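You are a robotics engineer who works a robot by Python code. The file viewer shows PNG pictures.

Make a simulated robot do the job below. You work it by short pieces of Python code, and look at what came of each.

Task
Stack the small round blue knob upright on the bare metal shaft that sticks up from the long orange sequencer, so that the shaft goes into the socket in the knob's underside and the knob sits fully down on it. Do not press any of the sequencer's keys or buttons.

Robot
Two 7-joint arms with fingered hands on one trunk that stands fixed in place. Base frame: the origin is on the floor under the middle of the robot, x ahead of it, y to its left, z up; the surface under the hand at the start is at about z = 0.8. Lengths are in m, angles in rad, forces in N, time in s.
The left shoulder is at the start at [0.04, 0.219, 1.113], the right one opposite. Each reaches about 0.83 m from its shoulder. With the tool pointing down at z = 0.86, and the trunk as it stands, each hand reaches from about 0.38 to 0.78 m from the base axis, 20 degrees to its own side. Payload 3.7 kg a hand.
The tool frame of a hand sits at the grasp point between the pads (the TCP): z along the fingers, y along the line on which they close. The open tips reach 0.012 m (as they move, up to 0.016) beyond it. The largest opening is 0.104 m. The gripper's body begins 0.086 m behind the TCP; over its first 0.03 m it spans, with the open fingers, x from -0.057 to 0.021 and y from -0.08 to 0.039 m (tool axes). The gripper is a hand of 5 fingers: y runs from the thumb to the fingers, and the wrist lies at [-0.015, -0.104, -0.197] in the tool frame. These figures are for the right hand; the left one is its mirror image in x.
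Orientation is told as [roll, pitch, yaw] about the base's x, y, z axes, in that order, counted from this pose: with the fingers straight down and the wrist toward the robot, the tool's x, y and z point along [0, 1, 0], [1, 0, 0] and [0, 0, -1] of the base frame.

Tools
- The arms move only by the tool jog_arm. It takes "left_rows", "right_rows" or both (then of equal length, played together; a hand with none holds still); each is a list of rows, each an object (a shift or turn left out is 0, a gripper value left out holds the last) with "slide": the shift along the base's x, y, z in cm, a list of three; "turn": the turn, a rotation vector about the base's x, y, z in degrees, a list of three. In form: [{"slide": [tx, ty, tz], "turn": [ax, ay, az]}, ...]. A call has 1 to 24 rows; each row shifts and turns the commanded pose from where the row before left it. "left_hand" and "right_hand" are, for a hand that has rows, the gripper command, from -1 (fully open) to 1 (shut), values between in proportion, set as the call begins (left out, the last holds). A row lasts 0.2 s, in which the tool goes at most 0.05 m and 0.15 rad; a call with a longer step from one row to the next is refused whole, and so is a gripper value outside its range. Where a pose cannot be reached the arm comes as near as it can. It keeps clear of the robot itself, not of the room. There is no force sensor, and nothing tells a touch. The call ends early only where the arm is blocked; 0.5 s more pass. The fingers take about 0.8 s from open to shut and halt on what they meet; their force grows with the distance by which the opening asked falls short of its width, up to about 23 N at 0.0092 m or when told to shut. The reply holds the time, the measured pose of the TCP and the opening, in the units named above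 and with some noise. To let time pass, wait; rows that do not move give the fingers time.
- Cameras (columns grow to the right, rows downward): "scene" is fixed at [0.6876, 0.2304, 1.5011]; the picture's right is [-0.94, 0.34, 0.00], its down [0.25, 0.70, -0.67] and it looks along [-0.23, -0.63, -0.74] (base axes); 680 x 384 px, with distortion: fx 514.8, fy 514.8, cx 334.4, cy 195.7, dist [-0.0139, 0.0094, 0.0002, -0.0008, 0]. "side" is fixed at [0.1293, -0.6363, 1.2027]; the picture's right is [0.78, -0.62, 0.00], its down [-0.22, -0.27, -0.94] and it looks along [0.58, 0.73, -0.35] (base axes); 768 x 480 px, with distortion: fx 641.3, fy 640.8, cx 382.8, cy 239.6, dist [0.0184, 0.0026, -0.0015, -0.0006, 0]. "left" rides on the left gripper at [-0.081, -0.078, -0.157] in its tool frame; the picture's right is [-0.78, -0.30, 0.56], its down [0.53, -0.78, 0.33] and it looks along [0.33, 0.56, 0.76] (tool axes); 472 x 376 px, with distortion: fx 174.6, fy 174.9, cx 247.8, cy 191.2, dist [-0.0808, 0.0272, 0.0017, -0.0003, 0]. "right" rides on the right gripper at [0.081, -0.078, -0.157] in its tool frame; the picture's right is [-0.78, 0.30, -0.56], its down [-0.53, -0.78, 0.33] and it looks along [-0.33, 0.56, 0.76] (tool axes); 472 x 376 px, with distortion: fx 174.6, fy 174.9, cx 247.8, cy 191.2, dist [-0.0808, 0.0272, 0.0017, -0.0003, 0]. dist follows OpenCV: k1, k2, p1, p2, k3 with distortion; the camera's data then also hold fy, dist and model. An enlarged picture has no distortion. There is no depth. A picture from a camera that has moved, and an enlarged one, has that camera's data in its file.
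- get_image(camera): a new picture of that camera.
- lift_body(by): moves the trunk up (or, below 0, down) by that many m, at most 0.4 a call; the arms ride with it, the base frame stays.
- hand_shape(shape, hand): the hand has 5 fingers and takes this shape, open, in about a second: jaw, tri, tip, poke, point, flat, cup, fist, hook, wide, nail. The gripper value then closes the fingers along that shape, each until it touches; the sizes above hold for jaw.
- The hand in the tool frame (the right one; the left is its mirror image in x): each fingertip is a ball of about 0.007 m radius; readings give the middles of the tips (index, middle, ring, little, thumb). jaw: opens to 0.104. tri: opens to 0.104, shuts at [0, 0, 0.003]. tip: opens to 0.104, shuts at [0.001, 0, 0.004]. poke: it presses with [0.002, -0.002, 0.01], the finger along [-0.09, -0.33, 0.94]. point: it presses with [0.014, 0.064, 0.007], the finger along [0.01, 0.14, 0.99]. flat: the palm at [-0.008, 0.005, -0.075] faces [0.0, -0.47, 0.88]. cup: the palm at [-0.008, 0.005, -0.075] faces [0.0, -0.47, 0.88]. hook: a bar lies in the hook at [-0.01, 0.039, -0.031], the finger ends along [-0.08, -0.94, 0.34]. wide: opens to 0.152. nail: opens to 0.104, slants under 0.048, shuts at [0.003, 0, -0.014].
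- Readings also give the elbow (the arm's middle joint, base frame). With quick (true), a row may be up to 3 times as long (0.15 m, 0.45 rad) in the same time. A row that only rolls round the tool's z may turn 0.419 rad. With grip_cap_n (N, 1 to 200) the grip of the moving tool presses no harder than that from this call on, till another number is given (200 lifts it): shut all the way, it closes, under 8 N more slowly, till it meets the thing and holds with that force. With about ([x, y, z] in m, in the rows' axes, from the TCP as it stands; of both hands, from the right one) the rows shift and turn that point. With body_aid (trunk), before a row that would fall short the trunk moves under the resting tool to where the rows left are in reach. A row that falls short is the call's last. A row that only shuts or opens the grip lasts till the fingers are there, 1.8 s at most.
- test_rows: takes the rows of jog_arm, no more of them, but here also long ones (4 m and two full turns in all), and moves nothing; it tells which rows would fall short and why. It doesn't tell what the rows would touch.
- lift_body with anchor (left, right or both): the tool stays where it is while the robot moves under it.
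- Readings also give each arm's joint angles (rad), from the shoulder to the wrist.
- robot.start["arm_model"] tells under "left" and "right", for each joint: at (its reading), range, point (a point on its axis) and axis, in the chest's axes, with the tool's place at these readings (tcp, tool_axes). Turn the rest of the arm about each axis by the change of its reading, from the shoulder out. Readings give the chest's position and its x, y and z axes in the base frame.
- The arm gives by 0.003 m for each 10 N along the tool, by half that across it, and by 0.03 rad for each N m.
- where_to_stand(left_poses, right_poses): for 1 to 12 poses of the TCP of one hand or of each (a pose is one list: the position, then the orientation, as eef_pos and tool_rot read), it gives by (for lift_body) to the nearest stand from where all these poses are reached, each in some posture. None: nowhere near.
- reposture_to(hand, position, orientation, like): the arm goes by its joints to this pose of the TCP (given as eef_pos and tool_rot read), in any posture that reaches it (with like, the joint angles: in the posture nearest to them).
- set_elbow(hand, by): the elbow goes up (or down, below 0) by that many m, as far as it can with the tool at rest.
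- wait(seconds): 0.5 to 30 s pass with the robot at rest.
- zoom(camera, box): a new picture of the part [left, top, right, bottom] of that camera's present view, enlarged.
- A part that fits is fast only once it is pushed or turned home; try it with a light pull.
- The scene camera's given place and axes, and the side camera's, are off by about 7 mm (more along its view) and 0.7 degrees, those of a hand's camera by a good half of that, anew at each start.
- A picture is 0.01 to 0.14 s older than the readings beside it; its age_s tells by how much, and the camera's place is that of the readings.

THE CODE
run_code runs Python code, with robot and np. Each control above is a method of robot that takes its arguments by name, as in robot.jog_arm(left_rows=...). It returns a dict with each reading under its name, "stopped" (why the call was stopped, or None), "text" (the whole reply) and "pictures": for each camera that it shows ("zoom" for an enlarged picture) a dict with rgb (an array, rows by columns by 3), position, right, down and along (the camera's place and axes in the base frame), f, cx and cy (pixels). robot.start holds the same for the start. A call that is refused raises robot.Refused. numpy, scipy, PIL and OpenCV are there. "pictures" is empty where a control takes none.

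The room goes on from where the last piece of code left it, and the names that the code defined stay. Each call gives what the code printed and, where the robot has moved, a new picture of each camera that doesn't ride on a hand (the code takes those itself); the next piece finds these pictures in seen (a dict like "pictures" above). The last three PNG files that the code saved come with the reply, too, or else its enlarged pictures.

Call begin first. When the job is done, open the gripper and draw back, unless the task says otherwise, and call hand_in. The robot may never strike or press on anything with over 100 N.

Request:
begin()

```text
The code runs in /workdir/runs/start0.
time: 0.0
left_eef_pos: [0.4263, -0.0105, 1.0905]
left_tool_rot: [-0.001, 0.002, 0.003]
left_opening: 0.1038
left_shape: jaw
left_fingertips: [[-0.0065, 0.0573, 0.0031], [0.0109, 0.0586, 0.0038], [0.0271, 0.0599, -0.0005], [0.0428, 0.0568, -0.0187], [-0.0001, -0.0588, 0.0017]]
left_joint angles: [1.965, 0.3, -1.396, 1.874, 1.37, -1.735, 1.539]
left_elbow: [0.3239, 0.2914, 1.2344]
right_eef_pos: [0.3697, -0.2835, 1.0468]
right_tool_rot: [0.003, 0.001, -0.001]
right_opening: 0.1032
right_shape: jaw
right_fingertips: [[0.0066, 0.0577, 0.0032], [-0.0115, 0.059, 0.0037], [-0.0282, 0.0591, 0.0], [-0.0429, 0.0569, -0.0189], [-0.0005, -0.0593, 0.0014]]
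right_joint angles: [0.007, 1.993, 0.37, 2.354, 1.599, -1.115, 0.988]
right_elbow: [0.0609, -0.5031, 1.2529]
trunk travel left (down, up): [-0.35, 0.121]
chest position: [0.001, -0.0015, 1.1118]
chest axes: [[1.0, 0.0, -0.0011], [0.0, 1.0, 0.0015], [0.0011, -0.0015, 1.0]]
at 0 s; pictures: scene, side
```

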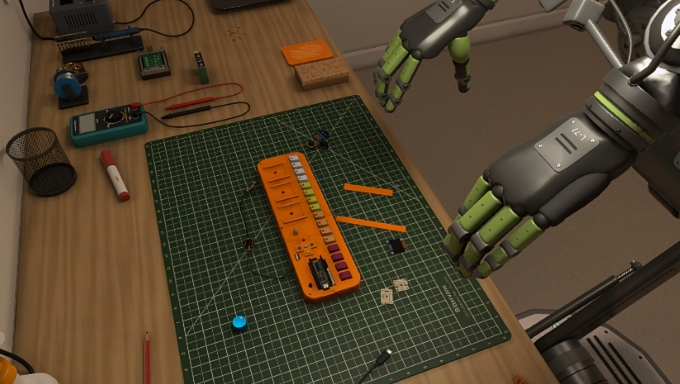

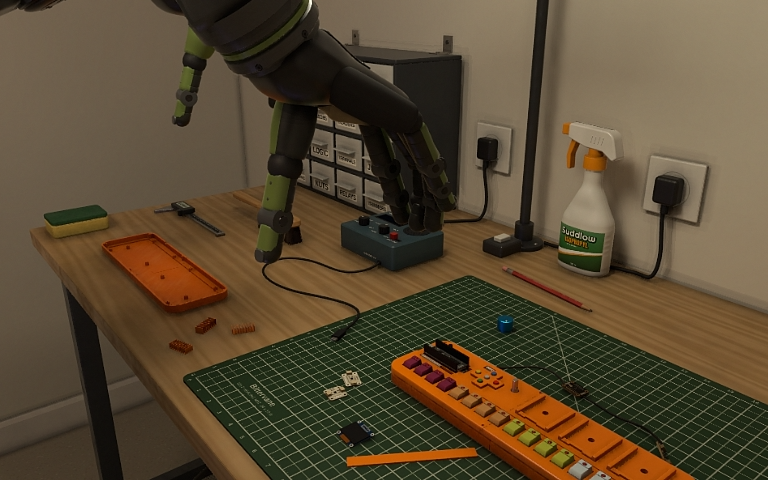

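```python
import json
from PIL import Image
print(robot.start.keys())
print(robot.start['arm_model'])
for k,v in robot.start['pictures'].items():
    print(k,{a:b for a,b in v.items() if a!='rgb'})
def save(p,name): Image.fromarray(p['rgb']).save(name)
z1=robot.zoom(camera='scene',box=[220,210,370,340])['pictures']['zoom']; save(z1,'z1.png')
z2=robot.zoom(camera='side',box=[440,300,580,420])['pictures']['zoom']; save(z2,'z2.png')
print({a:b for a,b in z1.items() if a!='rgb'}, z1['rgb'].shape)
print({a:b for a,b in z2.items() if a!='rgb'}, z2['rgb'].shape)
```

```text
dict_keys(['stopped', 'text', 'time', 'left_eef_pos', 'left_tool_rot', 'left_opening', 'left_shape', 'left_fingertips', 'left_joint angles', 'left_elbow', 'right_eef_pos', 'right_tool_rot', 'right_opening', 'right_shape', 'right_fingertips', 'right_joint angles', 'right_elbow', 'trunk travel left (down, up)', 'chest position', 'chest axes', 'pictures', 'arm_model'])
{'left': {'at': [1.96576, 0.30002, -1.39557, 1.87413, 1.36991, -1.73433, 1.53886], 'range': [[-1.15192, 2.96706], [-0.40143, 2.56563], [-2.56563, 2.56563], [0.03491, 2.51327], [-2.86234, 2.86234], [-2.00713, 2.00713], [-3.00197, 3.00197]], 'point': [[0.0388, 0.1522, 0.0004], [0.0388, 0.2208, 0.0003], [0.1227, 0.2489, 0.0353], [0.3224, 0.2959, 0.1226], [0.3338, 0.2035, 0.1455], [0.3196, 0.0072, 0.1757], [0.3527, 0.0072, 0.1318]], 'axis': [[0.0, -1.0, 0.0015], [-0.3858, 0.0013, 0.9226], [-0.8814, -0.296, -0.3682], [0.4274, -0.1678, -0.8883], [0.0712, 0.9858, -0.152], [-0.7978, -0.0352, -0.6018], [-0.6022, 0.0014, 0.7983]], 'slides': [False, False, False, False, False, False, False], 'tcp': [0.4242, -0.0082, -0.0214], 'tool_axes': [[-0.0017, 1.0, -0.0031], [1.0, 0.0017, 0.0005], [0.0005, -0.0031, -1.0]]}, 'right': {'at': [0.00646, 1.99369, 0.36966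, 2.35375, 1.59942, -1.11579, 0.98716], 'range': [[-1.15192, 2.96706], [-0.40143, 2.56563], [-2.56563, 2.56563], [0.03491, 2.51327], [-2.86234, 2.86234], [-2.00713, 2.00713], [-3.00197, 3.00197]], 'point': [[0.0388, -0.149, 0.0008], [0.0388, -0.2175, 0.0009], [0.0385, -0.3042, 0.0401], [0.0565, -0.5036, 0.1383], [0.1315, -0.4443, 0.144], [0.2632, -0.2953, 0.1336], [0.2964, -0.2954, 0.0897]], 'axis': [[0.0, -1.0, 0.0015], [-1.0, 0.0, -0.0075], [-0.0031, -0.9113, 0.4117], [-0.3676, 0.3839, 0.847], [0.6613, 0.7483, -0.0521], [0.6641, -0.5518, 0.5045], [0.6039, -0.002, -0.7971]], 'slides': [False, False, False, False, False, False, False], 'tcp': [0.3681, -0.2807, -0.0634], 'tool_axes': [[0.0019, 1.0, -0.0011], [1.0, -0.0019, 0.0026], [0.0026, -0.0011, -1.0]]}}
scene {'position': array([0.6876, 0.2304, 1.5011]), 'right': array([-0.9406,  0.3395,  0.    ]), 'down': array([ 0.2525,  0.6996, -0.6684]), 'along': array([-0.2269, -0.6287, -0.7438]), 'f': 514.8, 'cx': 334.4, 'cy': 195.7, 'fy': 514.8, 'dist': array([-0.0139,  0.0094,  0.0002, -0.0008,  0.    ]), 'model': 'radial', 'age_s': 0.114}
right {'position': array([ 0.2922, -0.2017,  1.202 ]), 'right': array([ 0.2957, -0.7767,  0.5562]), 'down': array([-0.7774, -0.534 , -0.3324]), 'along': array([ 0.5552, -0.334 , -0.7617]), 'f': 174.6, 'cx': 247.8, 'cy': 191.2, 'fy': 174.9, 'dist': array([-0.0808,  0.0272,  0.0017, -0.0003,  0.    ]), 'model': 'radial', 'age_s': 0.115}
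left {'position': array([ 0.3487, -0.094 ,  1.2456]), 'right': array([-0.2953, -0.7766, -0.5566]), 'down': array([-0.7785,  0.5332, -0.3311]), 'along': array([ 0.5539,  0.3355, -0.762 ]), 'f': 174.6, 'cx': 247.8, 'cy': 191.2, 'fy': 174.9, 'dist': array([-0.0808,  0.0272,  0.0017, -0.0003,  0.    ]), 'model': 'radial', 'age_s': 0.122}
side {'position': array([ 0.1293, -0.6363,  1.2027]), 'right': array([ 0.7829, -0.6221,  0.    ]), 'down': array([-0.2152, -0.2708, -0.9383]), 'along': array([ 0.5837,  0.7346, -0.3459]), 'f': 641.3, 'cx': 382.8, 'cy': 239.6, 'fy': 640.8, 'dist': array([ 0.0184,  0.0026, -0.0015, -0.0006,  0.    ]), 'model': 'radial', 'age_s': 0.12}
{'position': array([0.6876, 0.2304, 1.5011]), 'right': array([-0.9406,  0.3395,  0.    ]), 'down': array([ 0.2525,  0.6996, -0.6684]), 'along': array([-0.2269, -0.6287, -0.7438]), 'f': 1522.1, 'cx': 456.4, 'cy': -42.4, 'age_s': 0.114} (385, 680, 3)
{'position': array([ 0.1293, -0.6363,  1.2027]), 'right': array([ 0.7829, -0.6221,  0.    ]), 'down': array([-0.2152, -0.2708, -0.9383]), 'along': array([ 0.5837,  0.7346, -0.3459]), 'f': 2563.4, 'cx': -124.1, 'cy': -241.7, 'age_s': 0.12} (480, 768, 3)
at 0 s; pictures: z1.png, z2.png
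```

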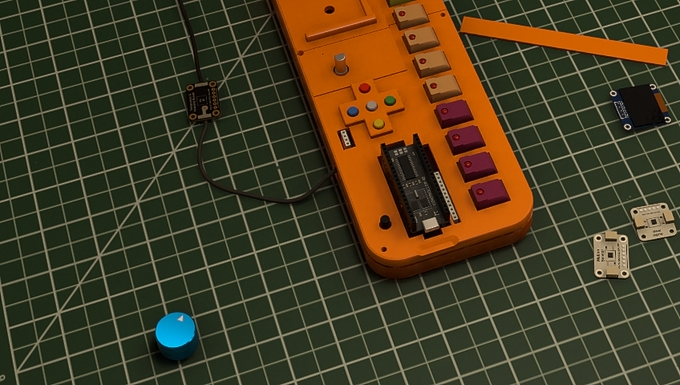

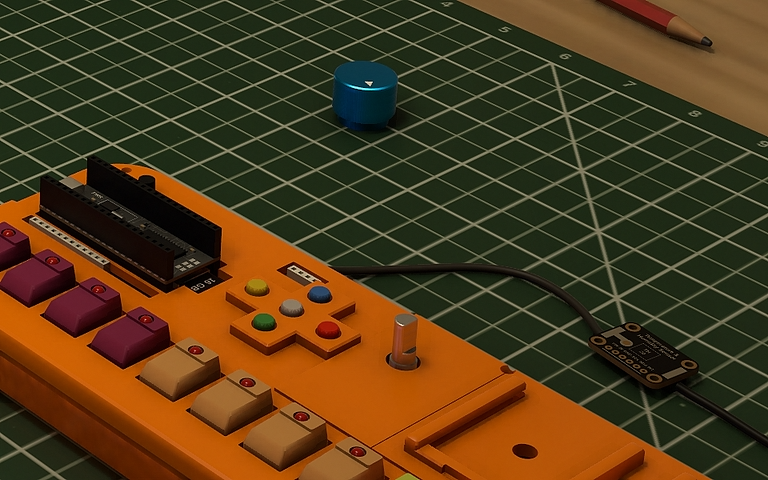

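```python
za=robot.zoom(camera='side',box=[485,360,549,400])['pictures']['zoom']; save(za,'z1.png')
zb=robot.zoom(camera='side',box=[474,304,538,344])['pictures']['zoom']; save(zb,'z2.png')
zc=robot.zoom(camera='scene',box=[265,215,325,249])['pictures']['zoom']; save(zc,'z3.png')
for z in (za,zb,zc): print({a:b for a,b in z.items() if a!='rgb'}, z['rgb'].shape)
```

```text
{'position': array([ 0.1293, -0.6363,  1.2027]), 'right': array([ 0.7829, -0.6221,  0.    ]), 'down': array([-0.2152, -0.2708, -0.9383]), 'along': array([ 0.5837,  0.7346, -0.3459]), 'f': 7700.8, 'cx': -1226.2, 'cy': -1446.9, 'age_s': 0.12} (480, 768, 3)
{'position': array([ 0.1293, -0.6363,  1.2027]), 'right': array([ 0.7829, -0.6221,  0.    ]), 'down': array([-0.2152, -0.2708, -0.9383]), 'along': array([ 0.5837,  0.7346, -0.3459]), 'f': 7700.8, 'cx': -1095.0, 'cy': -774.5, 'age_s': 0.12} (480, 768, 3)
{'position': array([0.6876, 0.2304, 1.5011]), 'right': array([-0.9406,  0.3395,  0.    ]), 'down': array([ 0.2525,  0.6996, -0.6684]), 'along': array([-0.2269, -0.6287, -0.7438]), 'f': 5825.8, 'cx': 786.2, 'cy': -218.3, 'age_s': 0.114} (385, 680, 3)
at 0 s; pictures: z1.png, z2.png, z3.png
```

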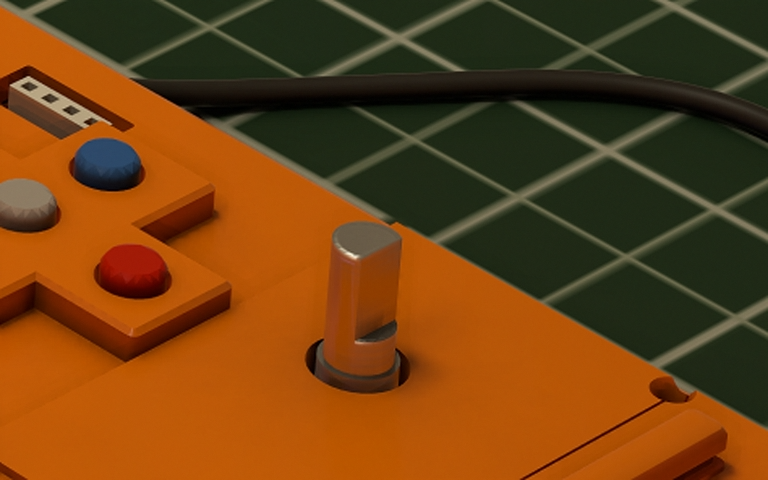

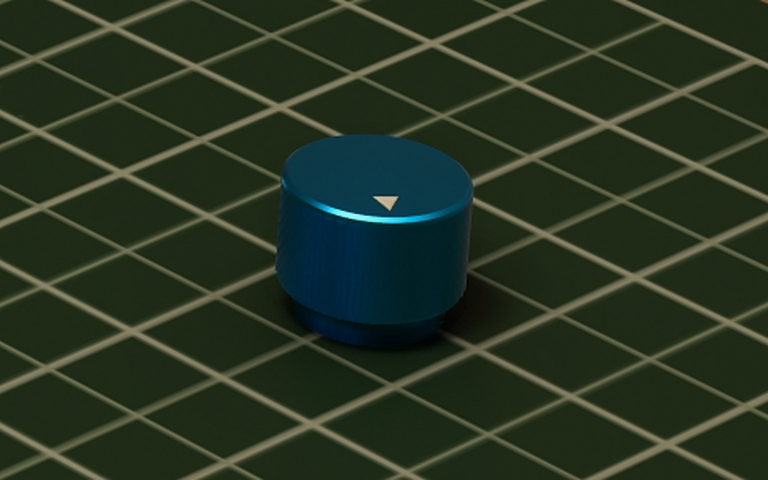

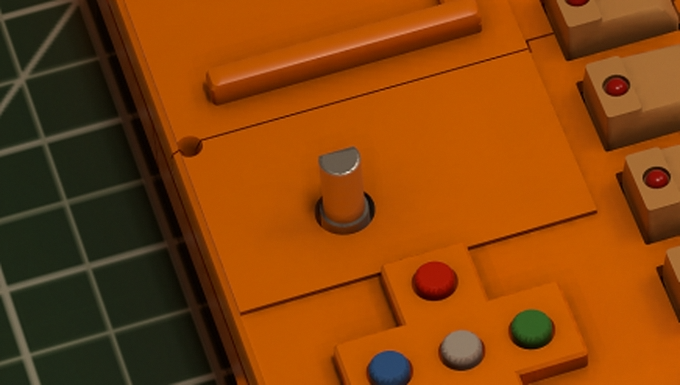

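```python
import cv2
np.set_printoptions(precision=4,suppress=True,linewidth=150)
def ray(p,u,v):
    fy=p.get('fy',p['f'])
    if 'dist' in p:
        K=np.array([[p['f'],0,p['cx']],[0,fy,p['cy']],[0,0,1]])
        xy=cv2.undistortPointsIter(np.array([[[u,v]]],float),K,np.array(p['dist'],float),None,None,(3,100,1e-9))[0,0]
    else:
        xy=[(u-p['cx'])/p['f'],(v-p['cy'])/fy]
    d=xy[0]*np.array(p['right'])+xy[1]*np.array(p['down'])+np.array(p['along'])
    return np.array(p['position']),d/np.linalg.norm(d)
def proj(p,X):
    X=np.array(X,float)-p['position']
    c=np.array([X@p['right'],X@p['down'],X@p['along']])
    x,y=c[0]/c[2],c[1]/c[2]
    if 'dist' in p:
        k1,k2,p1,p2,k3=p['dist']; r2=x*x+y*y
        s=1+k1*r2+k2*r2*r2+k3*r2**3
        x,y=x*s+2*p1*x*y+p2*(r2+2*x*x), y*s+p1*(r2+2*y*y)+2*p2*x*y
    return np.array([p['f']*x+p['cx'],p.get('fy',p['f'])*y+p['cy']])
def tri(*rays):
    A=np.zeros((3,3));b=np.zeros(3)
    for o,d in rays:
        M=np.eye(3)-np.outer(d,d);A+=M;b+=M@o
    X=np.linalg.solve(A,b)
    return X,[np.linalg.norm(np.cross(X-o,d)) for o,d in rays]
def onz(r,z):
    o,d=r; return o+d*(z-o[2])/d[2]
print('shaft top',tri(ray(za,367,240),ray(zc,340,161)))
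print('shaft base',tri(ray(za,358,364),ray(zc,345,212)))
print('red',tri(ray(za,133,262),ray(zc,435,277)))
print('blue',tri(ray(za,108,156),ray(zc,389,365)))
print('knob top',tri(ray(zb,377,177),ray(z1,175,329)))
print('mark',tri(ray(zb,386,202),ray(z1,180,318)))
zd=robot.zoom(camera='scene',box=[210,306,270,340])['pictures']['zoom']; save(zd,'z3.png')
l=robot.get_image(camera='left')['pictures']['left'];save(l,'l.png')
r=robot.get_image(camera='right')['pictures']['right'];save(r,'r.png')
```

```text
shaft top (array([ 0.5758, -0.2811,  0.8456]), [np.float64(0.005059914337023543), np.float64(0.005059914337023684)])
shaft base (array([ 0.5757, -0.2811,  0.8336]), [np.float64(0.0050986388831365075), np.float64(0.005098638883136491)])
red (array([ 0.5679, -0.2626,  0.8375]), [np.float64(0.005168580963630747), np.float64(0.005168580963630853)])
blue (array([ 0.5786, -0.25  ,  0.8375]), [np.float64(0.005158158984103706), np.float64(0.0051581589841039836)])
knob top (array([ 0.698 , -0.1613,  0.8266]), [np.float64(0.005482381013532804), np.float64(0.005482381013532776)])
mark (array([ 0.6942, -0.166 ,  0.8269]), [np.float64(0.005314159701153342), np.float64(0.005314159701153323)])
at 0 s; pictures: z3.png, l.png, r.png
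```

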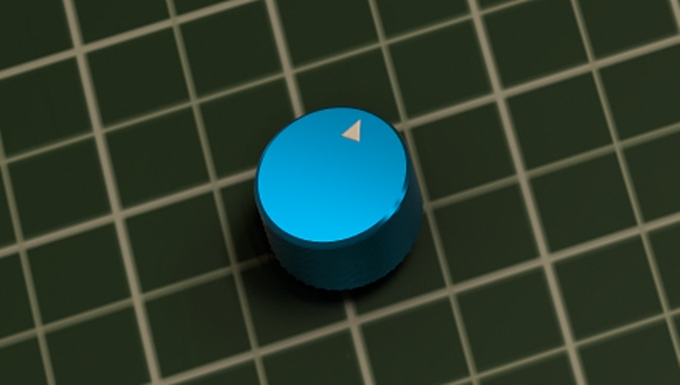

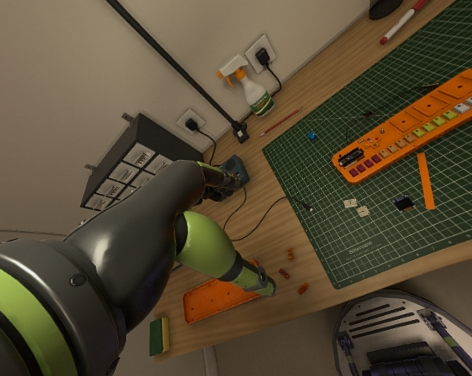

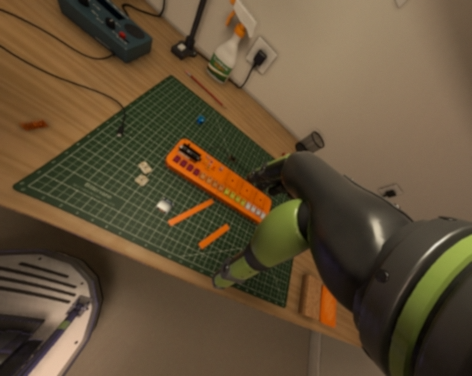

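```python
from scipy.spatial.transform import Rotation as Rot
R0=np.array([[0,1,0],[1,0,0],[0,0,-1]],float).T
def toolR(rpy): return Rot.from_euler('xyz',rpy).as_matrix()@R0
S={}
def upd(r):
    global S
    if 'right_eef_pos' in r: S=r
    return r
def show(r,h='right'):
    print('t',r.get('time'),'stopped',r['stopped'],h,'pos',r[h+'_eef_pos'],'rot',r[h+'_tool_rot'],'open',r[h+'_opening'])
def rows(d,turn=(0,0,0),step=0.03,astep=6):
    d=np.array(d,float);turn=np.array(turn,float)
    n=int(max(1,np.ceil(np.linalg.norm(d)/step),np.ceil(np.linalg.norm(turn)/astep)))
    return [{'slide':list(d*100/n),'turn':list(turn/n)} for _ in range(n)]
r=upd(robot.jog_arm(left_rows=rows([-0.02,0.15,0])));show(r,'left')
r=upd(robot.hand_shape(shape='tri',hand='right'));print(r['text'])
for g in (0,0.4,0.6,1):
    r=upd(robot.jog_arm(right_rows=[{}],right_hand=g));show(r);print(np.array(r['right_fingertips']))
```

```text
t 2.4 stopped None left pos [0.4062, 0.1414, 1.0914] rot [-0.001, 0.002, 0.003] open 0.1038
time: 3.2
left_eef_pos: [0.4062, 0.1414, 1.0914]
left_tool_rot: [-0.001, 0.002, 0.003]
left_opening: 0.1038
left_shape: jaw
left_fingertips: [[-0.0065, 0.0573, 0.0031], [0.0109, 0.0586, 0.0038], [0.0271, 0.0599, -0.0005], [0.0428, 0.0568, -0.0187], [-0.0001, -0.0588, 0.0017]]
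left_joint angles: [1.943, 0.801, -1.312, 2.168, 1.447, -1.726, 1.335]
left_elbow: [0.256, 0.4375, 1.2009]
right_eef_pos: [0.3693, -0.2841, 1.0462]
right_tool_rot: [0.003, 0.001, -0.001]
right_opening: 0.1023
right_shape: tri
right_fingertips: [[0.0079, 0.0576, 0.0024], [-0.0086, 0.0586, 0.0037], [-0.0248, -0.0064, -0.0527], [-0.0361, -0.0094, -0.0557], [-0.0005, -0.0593, 0.0014]]
right_joint angles: [0.009, 1.991, 0.368, 2.353, 1.602, -1.117, 0.984]
right_elbow: [0.057, -0.5063, 1.2513]
trunk travel left (down, up): [-0.35, 0.121]
chest position: [0.0007, -0.0003, 1.1114]
chest axes: [[1.0, 0.0, -0.0007], [0.0, 1.0, 0.0006], [0.0007, -0.0006, 1.0]]
t 5.6 stopped None right pos [0.3687, -0.2832, 1.0482] rot [0.003, 0.001, -0.001] open 0.0515
[[ 0.0084  0.0328  0.0035]
 [-0.0091  0.0326  0.0034]
 [-0.0245 -0.0074 -0.0548]
 [-0.0358 -0.0089 -0.0625]
 [ 0.0005 -0.0337  0.0034]]
t 6.9 stopped None right pos [0.3687, -0.2831, 1.0482] rot [0.003, 0.001, -0.001] open 0.0289
[[ 0.0099  0.0215  0.0043]
 [-0.0086  0.022   0.0042]
 [-0.0245 -0.0074 -0.0548]
 [-0.0362 -0.0079 -0.0612]
 [-0.0005 -0.0231  0.0035]]
t 7.8 stopped None right pos [0.3687, -0.2831, 1.0482] rot [0.003, 0.001, -0.001] open 0.02
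[[ 0.0084  0.0164  0.0043]
 [-0.009   0.0182  0.0041]
 [-0.0245 -0.0074 -0.0548]
 [-0.0362 -0.0079 -0.0612]
 [ 0.0003 -0.018   0.0029]]
t 9.1 stopped None right pos [0.3687, -0.2831, 1.0482] rot [0.003, 0.001, -0.001] open 0.0
[[ 0.0088  0.0028  0.0043]
 [-0.0092  0.0055  0.003 ]
 [-0.0249 -0.0068 -0.0573]
 [-0.0368 -0.0071 -0.0627]
 [-0.0002 -0.0019  0.002 ]]
at 9 s; pictures: scene, side
```

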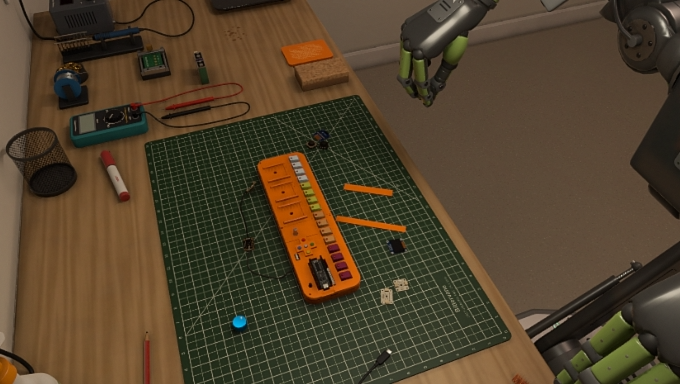

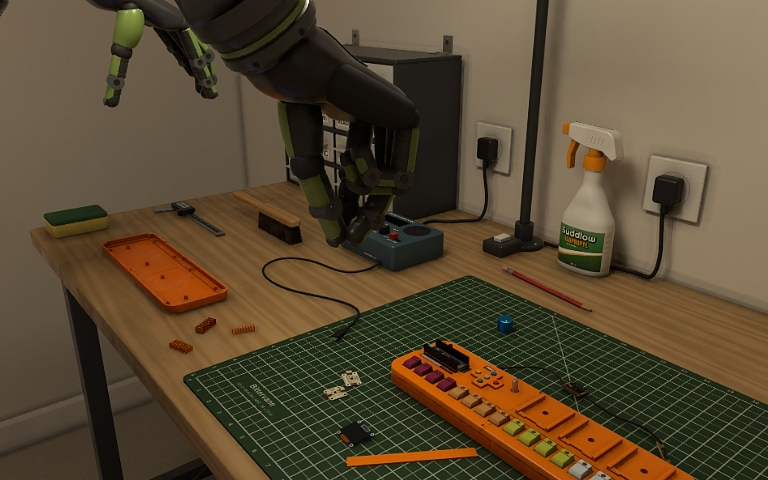

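```python
r=upd(robot.jog_arm(right_rows=[{}],right_hand=0.3));show(r)
sc=robot.start['pictures']['scene']; sd=robot.start['pictures']['side']
def zoom(cam,box): return robot.zoom(camera=cam,box=[float(b) for b in box])['pictures']['zoom']
def projN(p,X):
    X=np.array(X,float)-p['position']
    M=np.array([p['right'],p['down'],p['along']])
    c=X@M.T
    x,y=c[...,0]/c[...,2],c[...,1]/c[...,2]
    if 'dist' in p:
        k1,k2,p1,p2,k3=p['dist']; r2=x*x+y*y
        s=1+k1*r2+k2*r2*r2+k3*r2**3
        x,y=x*s+2*p1*x*y+p2*(r2+2*x*x), y*s+p1*(r2+2*y*y)+2*p2*x*y
    return np.stack([p['f']*x+p['cx'],p.get('fy',p['f'])*y+p['cy']],-1)
def rect(p,z,x0,x1,y0,y1,res):
    xs=np.arange(x1,x0,-res);ys=np.arange(y1,y0,-res)
    X,Y=np.meshgrid(xs,ys,indexing='ij')
    uv=projN(p,np.stack([X,Y,np.full_like(X,z)],-1)).astype(np.float32)
    return cv2.remap(p['rgb'],uv[...,0],uv[...,1],cv2.INTER_CUBIC)
print(tri(ray(sc,512,340),ray(sd,182,377)))
zs=zoom('scene',[130,90,530,384]);zt=zoom('side',[170,260,768,480])
a=rect(zs,0.81,0.3,0.85,-0.7,0.0,0.0007);b=rect(zt,0.81,0.3,0.85,-0.7,0.0,0.0007)
Image.fromarray(a).save('a.png');Image.fromarray(b).save('b.png')
```

```text
t 10.4 stopped None right pos [0.3687, -0.2831, 1.0482] rot [0.003, 0.001, -0.001] open 0.0346
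(array([ 0.336 , -0.0051,  0.8097]), [np.float64(0.005781753846246648), np.float64(0.0057817538462465855)])
at 10 s; pictures: scene, side, a.png, b.png
```

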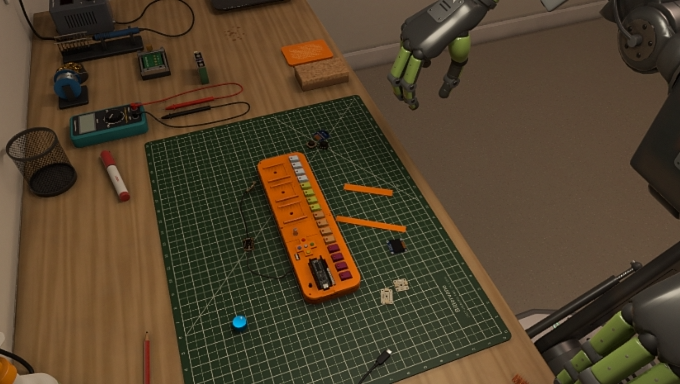

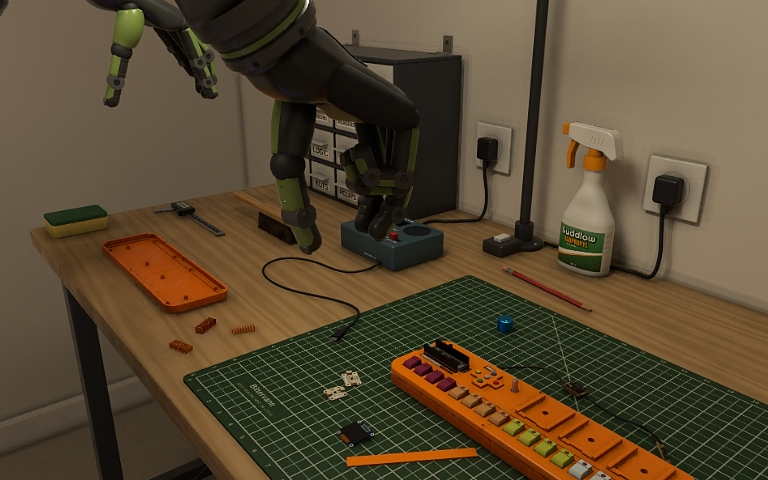

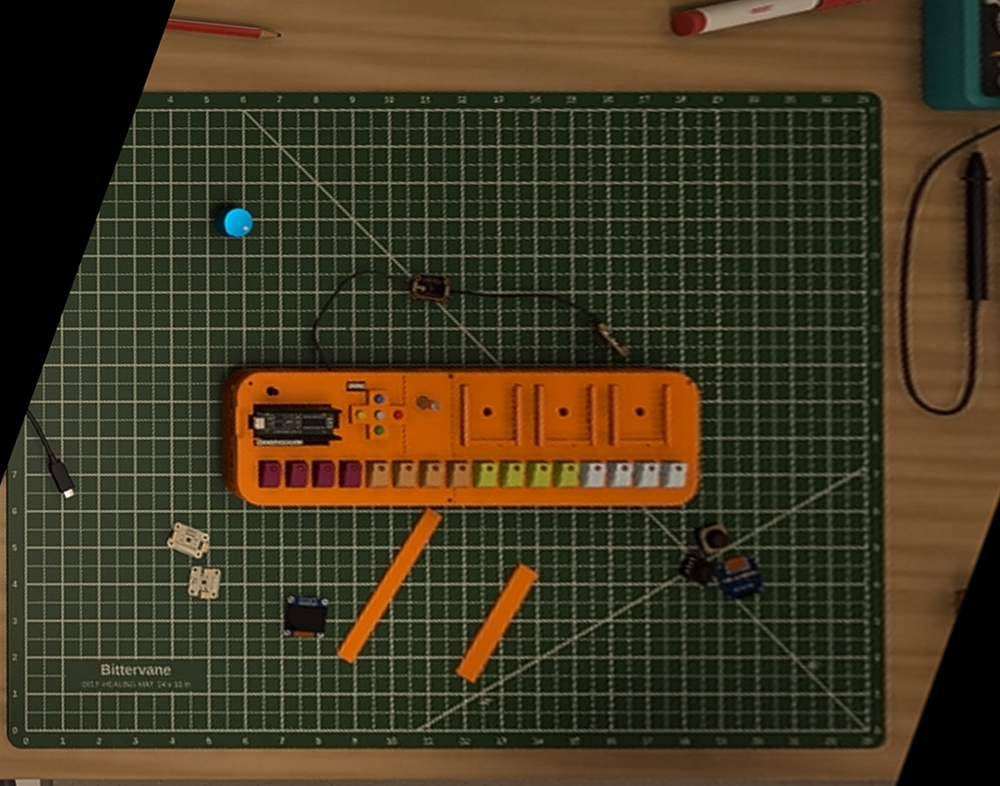

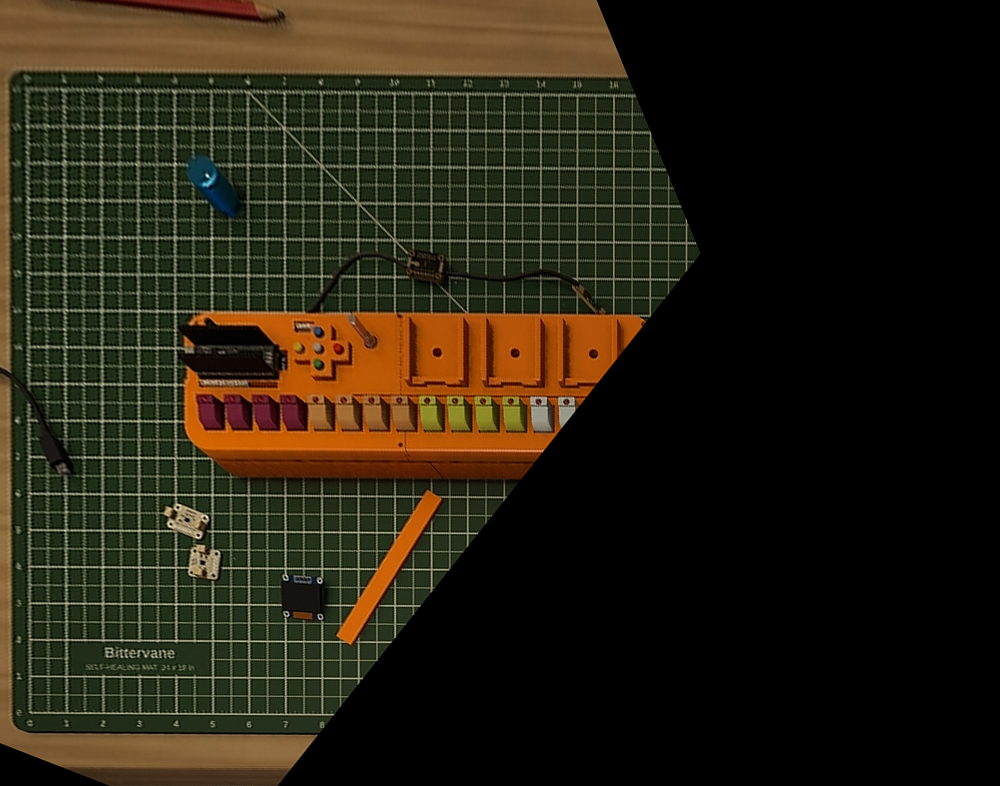

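```python
from scipy.optimize import least_squares
from scipy.ndimage import gaussian_filter1d
IN=0.0254
def camM(p): 
    M=np.array([p['right'],p['down'],p['along']],float).T
    U,_,V=np.linalg.svd(M);return U@V
def withpose(p,R,t):
    q=dict(p);q['right'],q['down'],q['along']=R[:,0],R[:,1],R[:,2];q['position']=np.array(t);return q
def detect(p,half=0.005,res=0.0002,step=0.5):
    g=p['rgb'].astype(np.float32); H,W=g.shape[:2]
    s=np.arange(-half,half+1e-9,res);A,B=np.meshgrid(s,s,indexing='ij')
    out=[]
    for u in np.arange(0.5,23,step):
        for v in np.arange(0.5,17,step):
            X=np.array([v*IN,-u*IN,0])
            if (X-p['position'])@p['along']<0.03: continue
            c=projN(p,X)
            if not(0<c[0]<W and 0<c[1]<H): continue
            uv=projN(p,np.stack([X[0]+A,X[1]+B,0*A],-1)).astype(np.float32)
            if uv[...,0].min()<1 or uv[...,1].min()<1 or uv[...,0].max()>W-2 or uv[...,1].max()>H-2: continue
            pt=cv2.remap(g,uv[...,0],uv[...,1],cv2.INTER_LINEAR)
            med=np.median(pt.reshape(-1,3),0)
            if not(med[1]>med[0]*1.05 and med[1]>med[2]): continue
            G=pt[...,0]
            pa=np.median(G,1);pb=np.median(G,0)
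            model=np.maximum(pa[:,None],pb[None,:])
            cc=np.corrcoef(model.ravel(),G.ravel())[0,1]
            if not cc>0.9: continue
            d=[]
            for pr in(pa,pb):
                pr=gaussian_filter1d(pr,1);i=pr.argmax();base=np.median(pr)
                if i<4 or i>len(pr)-5 or pr[i]-base<10: break
                w=np.clip(pr-(base+0.3*(pr[i]-base)),0,None);w[np.abs(s-s[i])>0.0016]=0
                d.append((w*s).sum()/w.sum())
            if len(d)<2: continue
            out.append((X,projN(p,X+[d[0],d[1],0])))
    return out
def fitmat(pics,R,t,iters=3,verbose=True):
    for it in range(iters):
        obs=[]
        for p in pics:
            o=detect(withpose(p,R,t))
            if o: obs.append((p,np.array([a for a,b in o]),np.array([b for a,b in o])))
        def f(x):
            R2=Rot.from_rotvec(x[:3]).as_matrix()@R
            return np.concatenate([((projN(withpose(p,R2,t+x[3:]),X)-uv)/p['f']*1000).ravel() for p,X,uv in obs])
        s=least_squares(f,np.zeros(6),loss='soft_l1',f_scale=0.2,x_scale=0.01)
        R=Rot.from_rotvec(s.x[:3]).as_matrix()@R;t=t+s.x[3:]
        if verbose: print(len(s.fun)//2,'med mrad',np.median(np.abs(s.fun)).round(3),s.x)
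    return R,t,obs
tiles_sc=[zoom('scene',[x,y,x+170,y+96]) for x in(140,310) for y in (100,194,288)]
tiles_sd=[zoom('side',[x,y,x+192,y+120]) for x in(190,380,570) for y in (260,360)]
Rsc,tsc,o1=fitmat(tiles_sc,camM(sc),sc['position']-[0.339,-0.0182,0.81])
Rsd,tsd,o2=fitmat(tiles_sd,camM(sd),sd['position']-[0.3509,-0.021,0.81])
print(tsc,tsd, sc['position']-tsc, sd['position']-tsd)
print(np.degrees(Rot.from_matrix(Rsc@camM(sc).T).as_rotvec()),np.degrees(Rot.from_matrix(Rsd@camM(sd).T).as_rotvec()))
def M(p):
    if np.allclose(p['position'],sc['position']): return withpose(p,Rsc,tsc)
    if np.allclose(p['position'],sd['position']): return withpose(p,Rsd,tsd)
print('shaft top',tri(ray(M(za),367,240),ray(M(zc),340,161)))
print('shaft base',tri(ray(M(za),358,364),ray(M(zc),345,212)))
print('red',tri(ray(M(za),133,262),ray(M(zc),435,277)))
print('knob top',tri(ray(M(zb),377,177),ray(M(zd),332,175)))
Image.fromarray(rect(M(zs),0,-0.03,0.46,-0.62,0.03,0.0007)).save('a.png')
```

```text
989 med mrad 0.041 [ 0.0012 -0.005  -0.0002 -0.0051 -0.0026 -0.0019]
993 med mrad 0.042 [-0. -0. -0. -0.  0.  0.]
993 med mrad 0.042 [-0. -0.  0. -0. -0. -0.]
632 med mrad 0.04 [-0.0038  0.0051  0.004   0.0044  0.0018  0.003 ]
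627 med mrad 0.039 [-0.  0.  0.  0. -0.  0.]
627 med mrad 0.039 [ 0. -0.  0.  0. -0. -0.]
[0.3435 0.246  0.6892] [-0.2172 -0.6135  0.3957] [ 0.3441 -0.0156  0.8119] [ 0.3465 -0.0228  0.807 ]
[ 0.0664 -0.2897 -0.0115] [-0.2228  0.2956  0.2328]
shaft top (array([ 0.2319, -0.2589,  0.0347]), [np.float64(0.00018567447744493307), np.float64(0.00018567447744486775)])
shaft base (array([ 0.2319, -0.2591,  0.0226]), [np.float64(0.00017664807307177848), np.float64(0.00017664807307174918)])
red (array([ 0.2239, -0.2406,  0.0265]), [np.float64(0.00015220917312953595), np.float64(0.00015220917312948543)])
knob top (array([ 0.3533, -0.1394,  0.0156]), [np.float64(9.632662724002774e-05), np.float64(9.632662724006192e-05)])
at 10 s; pictures: a.png
```

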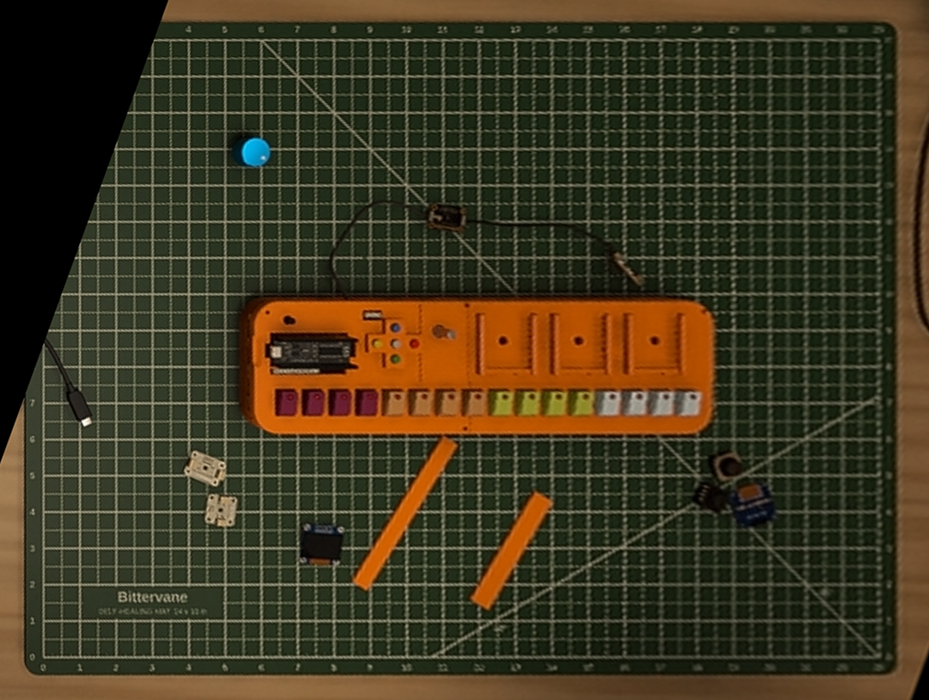

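```python
O=np.array([0.345,-0.019,0.809])
knob=np.array([0.3533,-0.1394,0.0156]);shaft=np.array([0.2319,-0.2589,0.0347])
cur=np.array(S['right_eef_pos'])
tgt=O+knob+[0,0,0.06]
rr=rows([tgt[0]-cur[0],tgt[1]-cur[1],-0.05])+rows([0,0,tgt[2]-cur[2]+0.05])
print(robot.test_rows(right_rows=rr+rows([0,0,-0.065]))['text'])
```

```text
right hand would fall short: row 10, 11, 12, 14, 15, 16, 17, 18, 19 (row 10: joint 1, 2 at its end (1 is at the shoulder); short by 0.012 m and 0.0 rad; another posture of the arm reaches the last pose; with body_aid the robot looks for a place from which the rows are in reach)
right fingertips at the last pose, as now bent (base frame): [[0.724, -0.15, 0.815], [0.725, -0.167, 0.815], [0.692, -0.183, 0.875], [0.691, -0.195, 0.881], [0.673, -0.158, 0.816]]
at 10 s; pictures: scene, side
```

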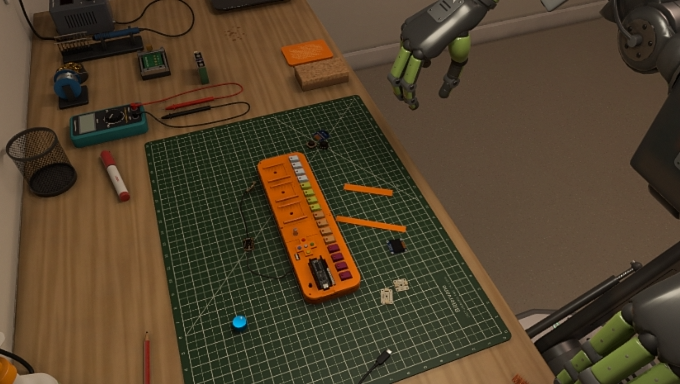

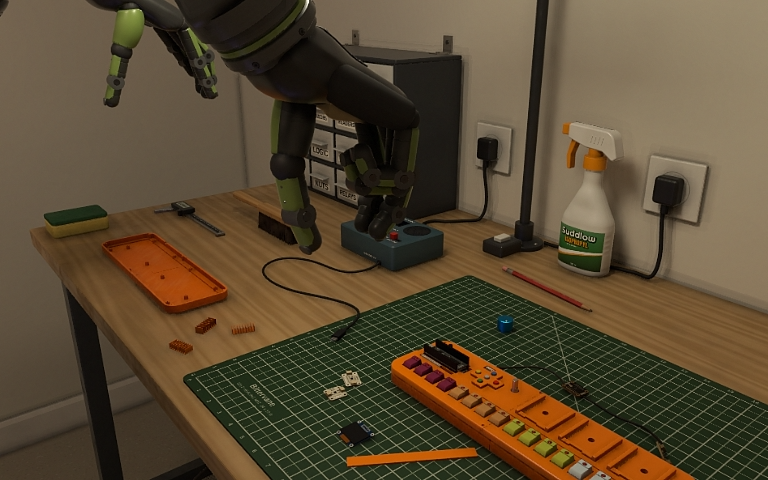

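```python
AM=robot.start['arm_model']
def fk(h,q,chest=None,full=False):
    m=AM[h];R=np.eye(3);t=np.zeros(3);pts=[]
    for i in range(7):
        a=np.array(m['axis'][i]);a=a/np.linalg.norm(a);p=np.array(m['point'][i])
        pts.append(R@p+t)
        Ri=Rot.from_rotvec(a*(q[i]-m['at'][i])).as_matrix()
        t=R@(p-Ri@p)+t;R=R@Ri
    c=np.array(S['chest position']) if chest is None else chest
    P=R@np.array(m['tcp'])+t+c;Rt=R@np.array(m['tool_axes']).T
    return (P,Rt,np.array(pts)+c) if full else (P,Rt)
def ik(h,P,Rt,q0,chest=None,w=0.003):
    lo,hi=np.array(AM[h]['range']).T;mid=(lo+hi)/2
    def f(q):
        p,R=fk(h,q,chest)
        return np.r_[(p-P)*3,Rot.from_matrix(R@Rt.T).as_rotvec(),w*((q-mid)/(hi-lo)*2)**3]
    s=least_squares(f,np.clip(q0,lo+1e-3,hi-1e-3),bounds=(lo,hi))
    return s.x,np.linalg.norm(s.fun[:6]),np.minimum(s.x-lo,hi-s.x).min()
print(fk('right',S['right_joint angles']))
rng=np.random.default_rng(0)
lo,hi=np.array(AM['right']['range']).T
for nm,P in (('knob',O+knob),('shaft',O+shaft)):
    sols=[]
    for k in range(15):
        q,e,m=ik('right',P,R0,rng.uniform(lo,hi))
        if e<1e-3 and not any(np.abs(q-s).max()<0.2 for s in sols):
            sols.append(q);print(nm,q.round(2),round(m,2),fk('right',q,full=True)[2][3])
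```

```text
(array([ 0.3678, -0.2805,  1.0489]), array([[ 0.0018,  1.    ,  0.0005],
       [ 1.    , -0.0018, -0.001 ],
       [-0.001 ,  0.0005, -1.    ]]))
knob [ 1.25  0.34 -1.2   0.93  0.82 -1.04  0.63] 0.74 [ 0.3319 -0.3056  1.0238]
knob [ 1.73 -0.4   2.38  0.93 -1.8  -0.51 -0.6 ] 0.0 [ 0.3356 -0.1066  1.144 ]
knob [ 1.49  0.36 -1.75  0.93 -1.95  0.84 -2.36] 0.65 [ 0.3421 -0.3109  1.0837]
shaft [ 1.15  0.92 -1.21  1.64  0.9  -1.11  0.77] 0.87 [ 0.2311 -0.4597  1.0358]
shaft [ 2.02 -0.32  2.52  1.64  2.    0.62  1.5 ] 0.05 [ 0.3206 -0.129   1.2312]
shaft [ 1.47  0.95 -1.66  1.64 -2.14  0.95 -2.24] 0.72 [ 0.2393 -0.4641  1.0906]
shaft [-1.11  2.42  0.61  1.64  1.17 -0.53  1.23] 0.04 [ 0.2664 -0.4189  1.2076]
at 10 s; pictures: none, as the robot has not moved
```

```python
P=np.array([0.52,-0.24,1.03])
q,e,m=ik('right',P,R0,[1.15,0.92,-1.21,1.64,0.9,-1.11,0.77]);print(q,e,m)
r=upd(robot.reposture_to(hand='right',position=list(P),orientation=[0,0,0],like=list(q)));print(r['text'])
cur=np.array(S['right_eef_pos'])
rr=rows([tgt[0]-cur[0],tgt[1]-cur[1],-0.05])+rows([0,0,tgt[2]-cur[2]+0.05])
print(robot.test_rows(right_rows=rr+rows([0,0,-0.065]))['text'])
```

```text
[ 1.8118  0.9789 -1.5008  1.8695  1.276  -1.3839  0.9112] 2.9331133715453556e-06 0.6232392124521429
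time: 14.2
left_eef_pos: [0.406, 0.1417, 1.091]
left_tool_rot: [-0.001, 0.002, 0.003]
left_opening: 0.1038
left_shape: jaw
left_fingertips: [[-0.0065, 0.0573, 0.0031], [0.0109, 0.0586, 0.0038], [0.0271, 0.0599, -0.0005], [0.0428, 0.0568, -0.0187], [-0.0001, -0.0588, 0.0017]]
left_joint angles: [1.939, 0.806, -1.323, 2.183, 1.44, -1.717, 1.344]
left_elbow: [0.2579, 0.435, 1.2062]
right_eef_pos: [0.5198, -0.2393, 1.0301]
right_tool_rot: [0.0, 0.003, 0.0]
right_opening: 0.0353
right_shape: tri
right_fingertips: [[0.0086, 0.0257, 0.0036], [-0.0096, 0.026, 0.0038], [-0.0251, -0.0064, -0.0555], [-0.0371, -0.0077, -0.0617], [0.0, -0.0261, 0.0023]]
right_joint angles: [1.737, 0.976, -1.414, 1.881, 1.244, -1.424, 0.909]
right_elbow: [0.2315, -0.4713, 1.1534]
trunk travel left (down, up): [-0.35, 0.121]
chest position: [0.0021, -0.0018, 1.1171]
chest axes: [[1.0, 0.0, -0.0016], [0.0, 1.0, 0.0003], [0.0016, -0.0003, 1.0]]
every row is in reach
right fingertips at the last pose, as now bent (base frame): [[0.723, -0.151, 0.816], [0.724, -0.168, 0.816], [0.691, -0.184, 0.876], [0.69, -0.196, 0.882], [0.672, -0.159, 0.817]]
at 14 s; pictures: scene, side
```

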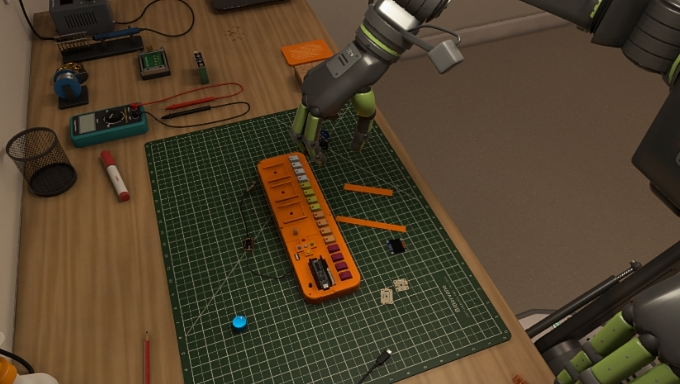

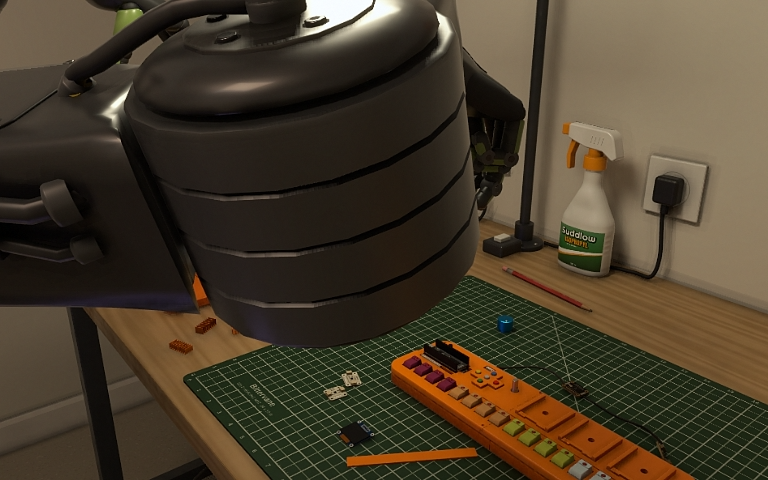

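```python
r=upd(robot.jog_arm(right_rows=rr));show(r);print(r['right_elbow'],r['right_joint angles'],r['right_fingertips'])
def zoomat(cam,Xm,w):
    p=M(sc if cam=='scene' else sd);c=proj(p,Xm);H,W=p['rgb'].shape[:2];h=w*H/W
    return M(zoom(cam,[c[0]-w/2,c[1]-h/2,c[0]+w/2,c[1]+h/2]))
def tipsM(r=None):
    r=r or S
    return np.array(r['right_eef_pos'])+np.array(r['right_fingertips'])@toolR(r['right_tool_rot']).T-O
def overlay(p,name,balls=(),pts=(),rad=0.007):
    im=p['rgb'].copy()
    for X in balls:
        c=proj(p,X);rp=rad*p['f']/((X-p['position'])@p['along'])
        cv2.circle(im,(int(c[0]*16),int(c[1]*16)),int(rp*16),(255,0,0),1,cv2.LINE_AA,4)
    for X in pts:
        c=proj(p,X);cv2.drawMarker(im,(int(round(c[0])),int(round(c[1]))),(255,255,0),cv2.MARKER_CROSS,8,1)
    Image.fromarray(im).save(name)
T=tipsM();c=np.array(S['right_eef_pos'])-O
a=zoomat('scene',c,110);b=zoomat('side',c,128)
overlay(a,'a.png',T[[0,1,4]]);overlay(b,'b.png',T[[0,1,4]])
rp=robot.get_image(camera='right')['pictures']['right'];save(rp,'r.png')
```

```text
t 17.5 stopped None right pos [0.6994, -0.1588, 0.8861] rot [0.0, 0.003, 0.002] open 0.0353
[0.3418, -0.3224, 1.0898] [1.468, 0.394, -1.489, 0.995, 1.065, -1.035, 0.712] [[0.0086, 0.0257, 0.0036], [-0.0096, 0.026, 0.0038], [-0.0251, -0.0064, -0.0555], [-0.0371, -0.0077, -0.0617], [0.0, -0.0261, 0.0023]]
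at 18 s; pictures: scene, side, a.png, b.png, r.png
```

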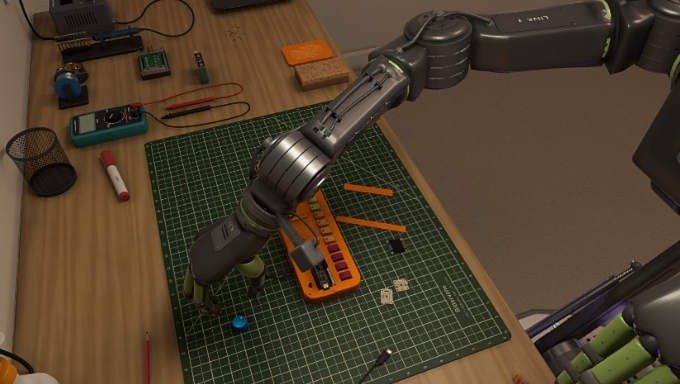

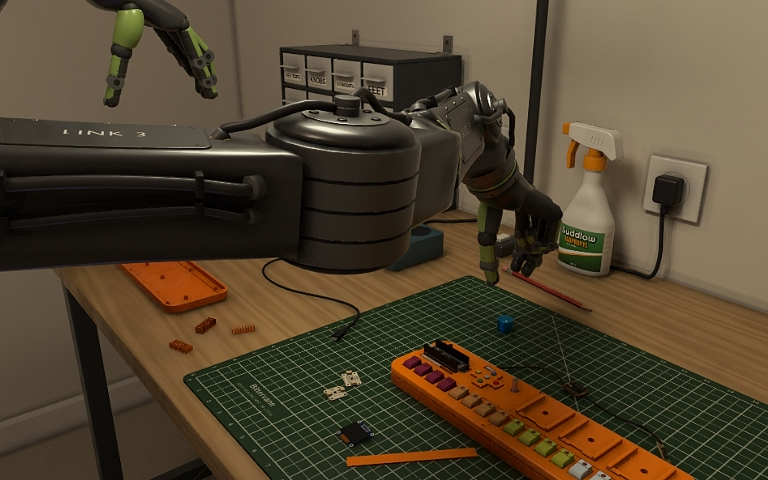

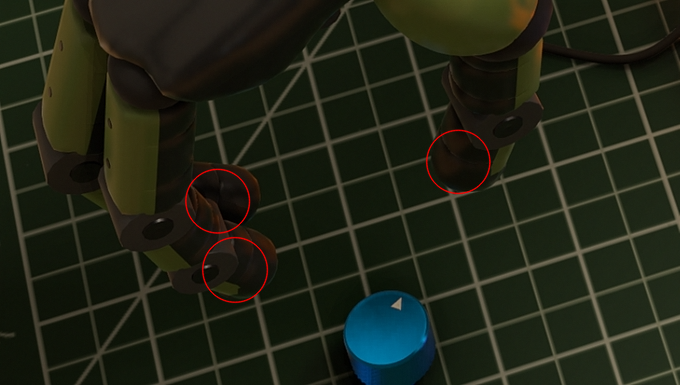

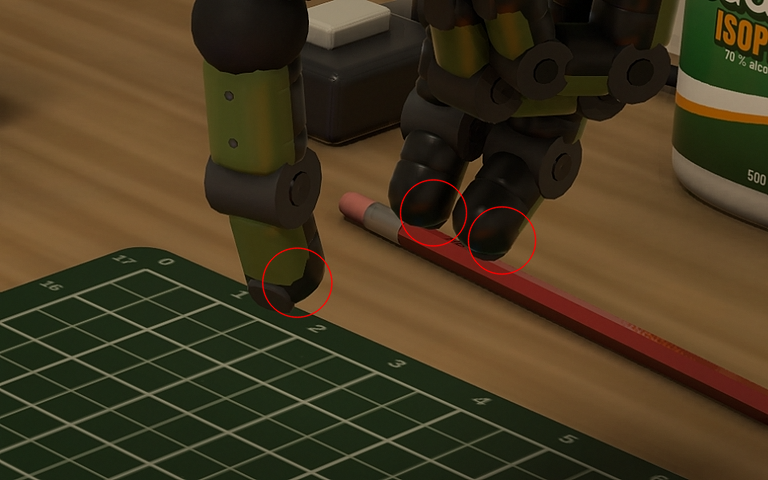

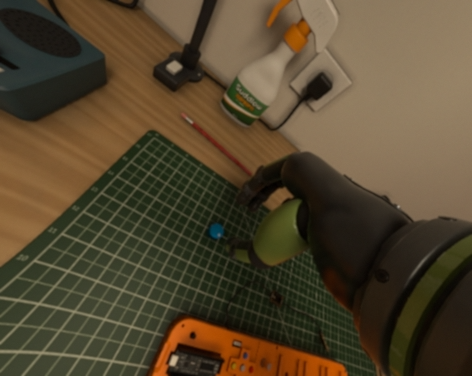

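```python
for nm,i,ua,ub in (('index',0,(245,263),(421,198)),('middle',1,(229,194),(486,228)),('thumb',4,(463,160),(291,273))):
    X,e=tri(ray(a,*ua),ray(b,*ub));print(nm,X,e[0],X-T[i])
def bright(p,name,g=0.6):
    Image.fromarray((255*(p['rgb']/255.)**g).astype(np.uint8)).save(name)
# right camera on the mat grid
rt=[zoom('right',[x,y,x+118,y+94]) for x,y in ((100,150),(100,244),(0,230),(220,250))]
Rr,tr,o=fitmat(rt,camM(rt[0]),rt[0]['position']-O-[0.003,0,0])
print(rt[0]['position']-tr,np.degrees(Rot.from_matrix(Rr@camM(rt[0]).T).as_rotvec()))
zr=zoom('right',[190,175,290,275]);zr=withpose(zr,Rr,tr)
overlay(zr,'r.png',T[[0,1,4]],[knob]);
a2=zoomat('scene',c,80);b2=zoomat('side',c,90);bright(a2,'a.png');bright(b2,'b.png')
```

```text
index [ 0.3775 -0.1298  0.077 ] 1.4521154795374449e-05 [-0.0026  0.0014  0.0036]
middle [ 0.3773 -0.1479  0.0764] 0.0002720792949269288 [-0.0031  0.0015  0.0032]
thumb [ 0.3273 -0.1388  0.0768] 0.00017747943875662527 [-0.001   0.0011  0.0019]
30 med mrad 0.102 [-0.0123 -0.0112 -0.0001  0.0014  0.0084  0.0021]
284 med mrad 0.173 [ 0.0021  0.0011  0.0003  0.0003 -0.0001  0.0009]
281 med mrad 0.163 [ 0. -0.  0. -0. -0. -0.]
[ 0.3463 -0.0274  0.806 ] [-0.5878 -0.5786  0.0085]
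at 18 s; pictures: r.png, a.png, b.png
```

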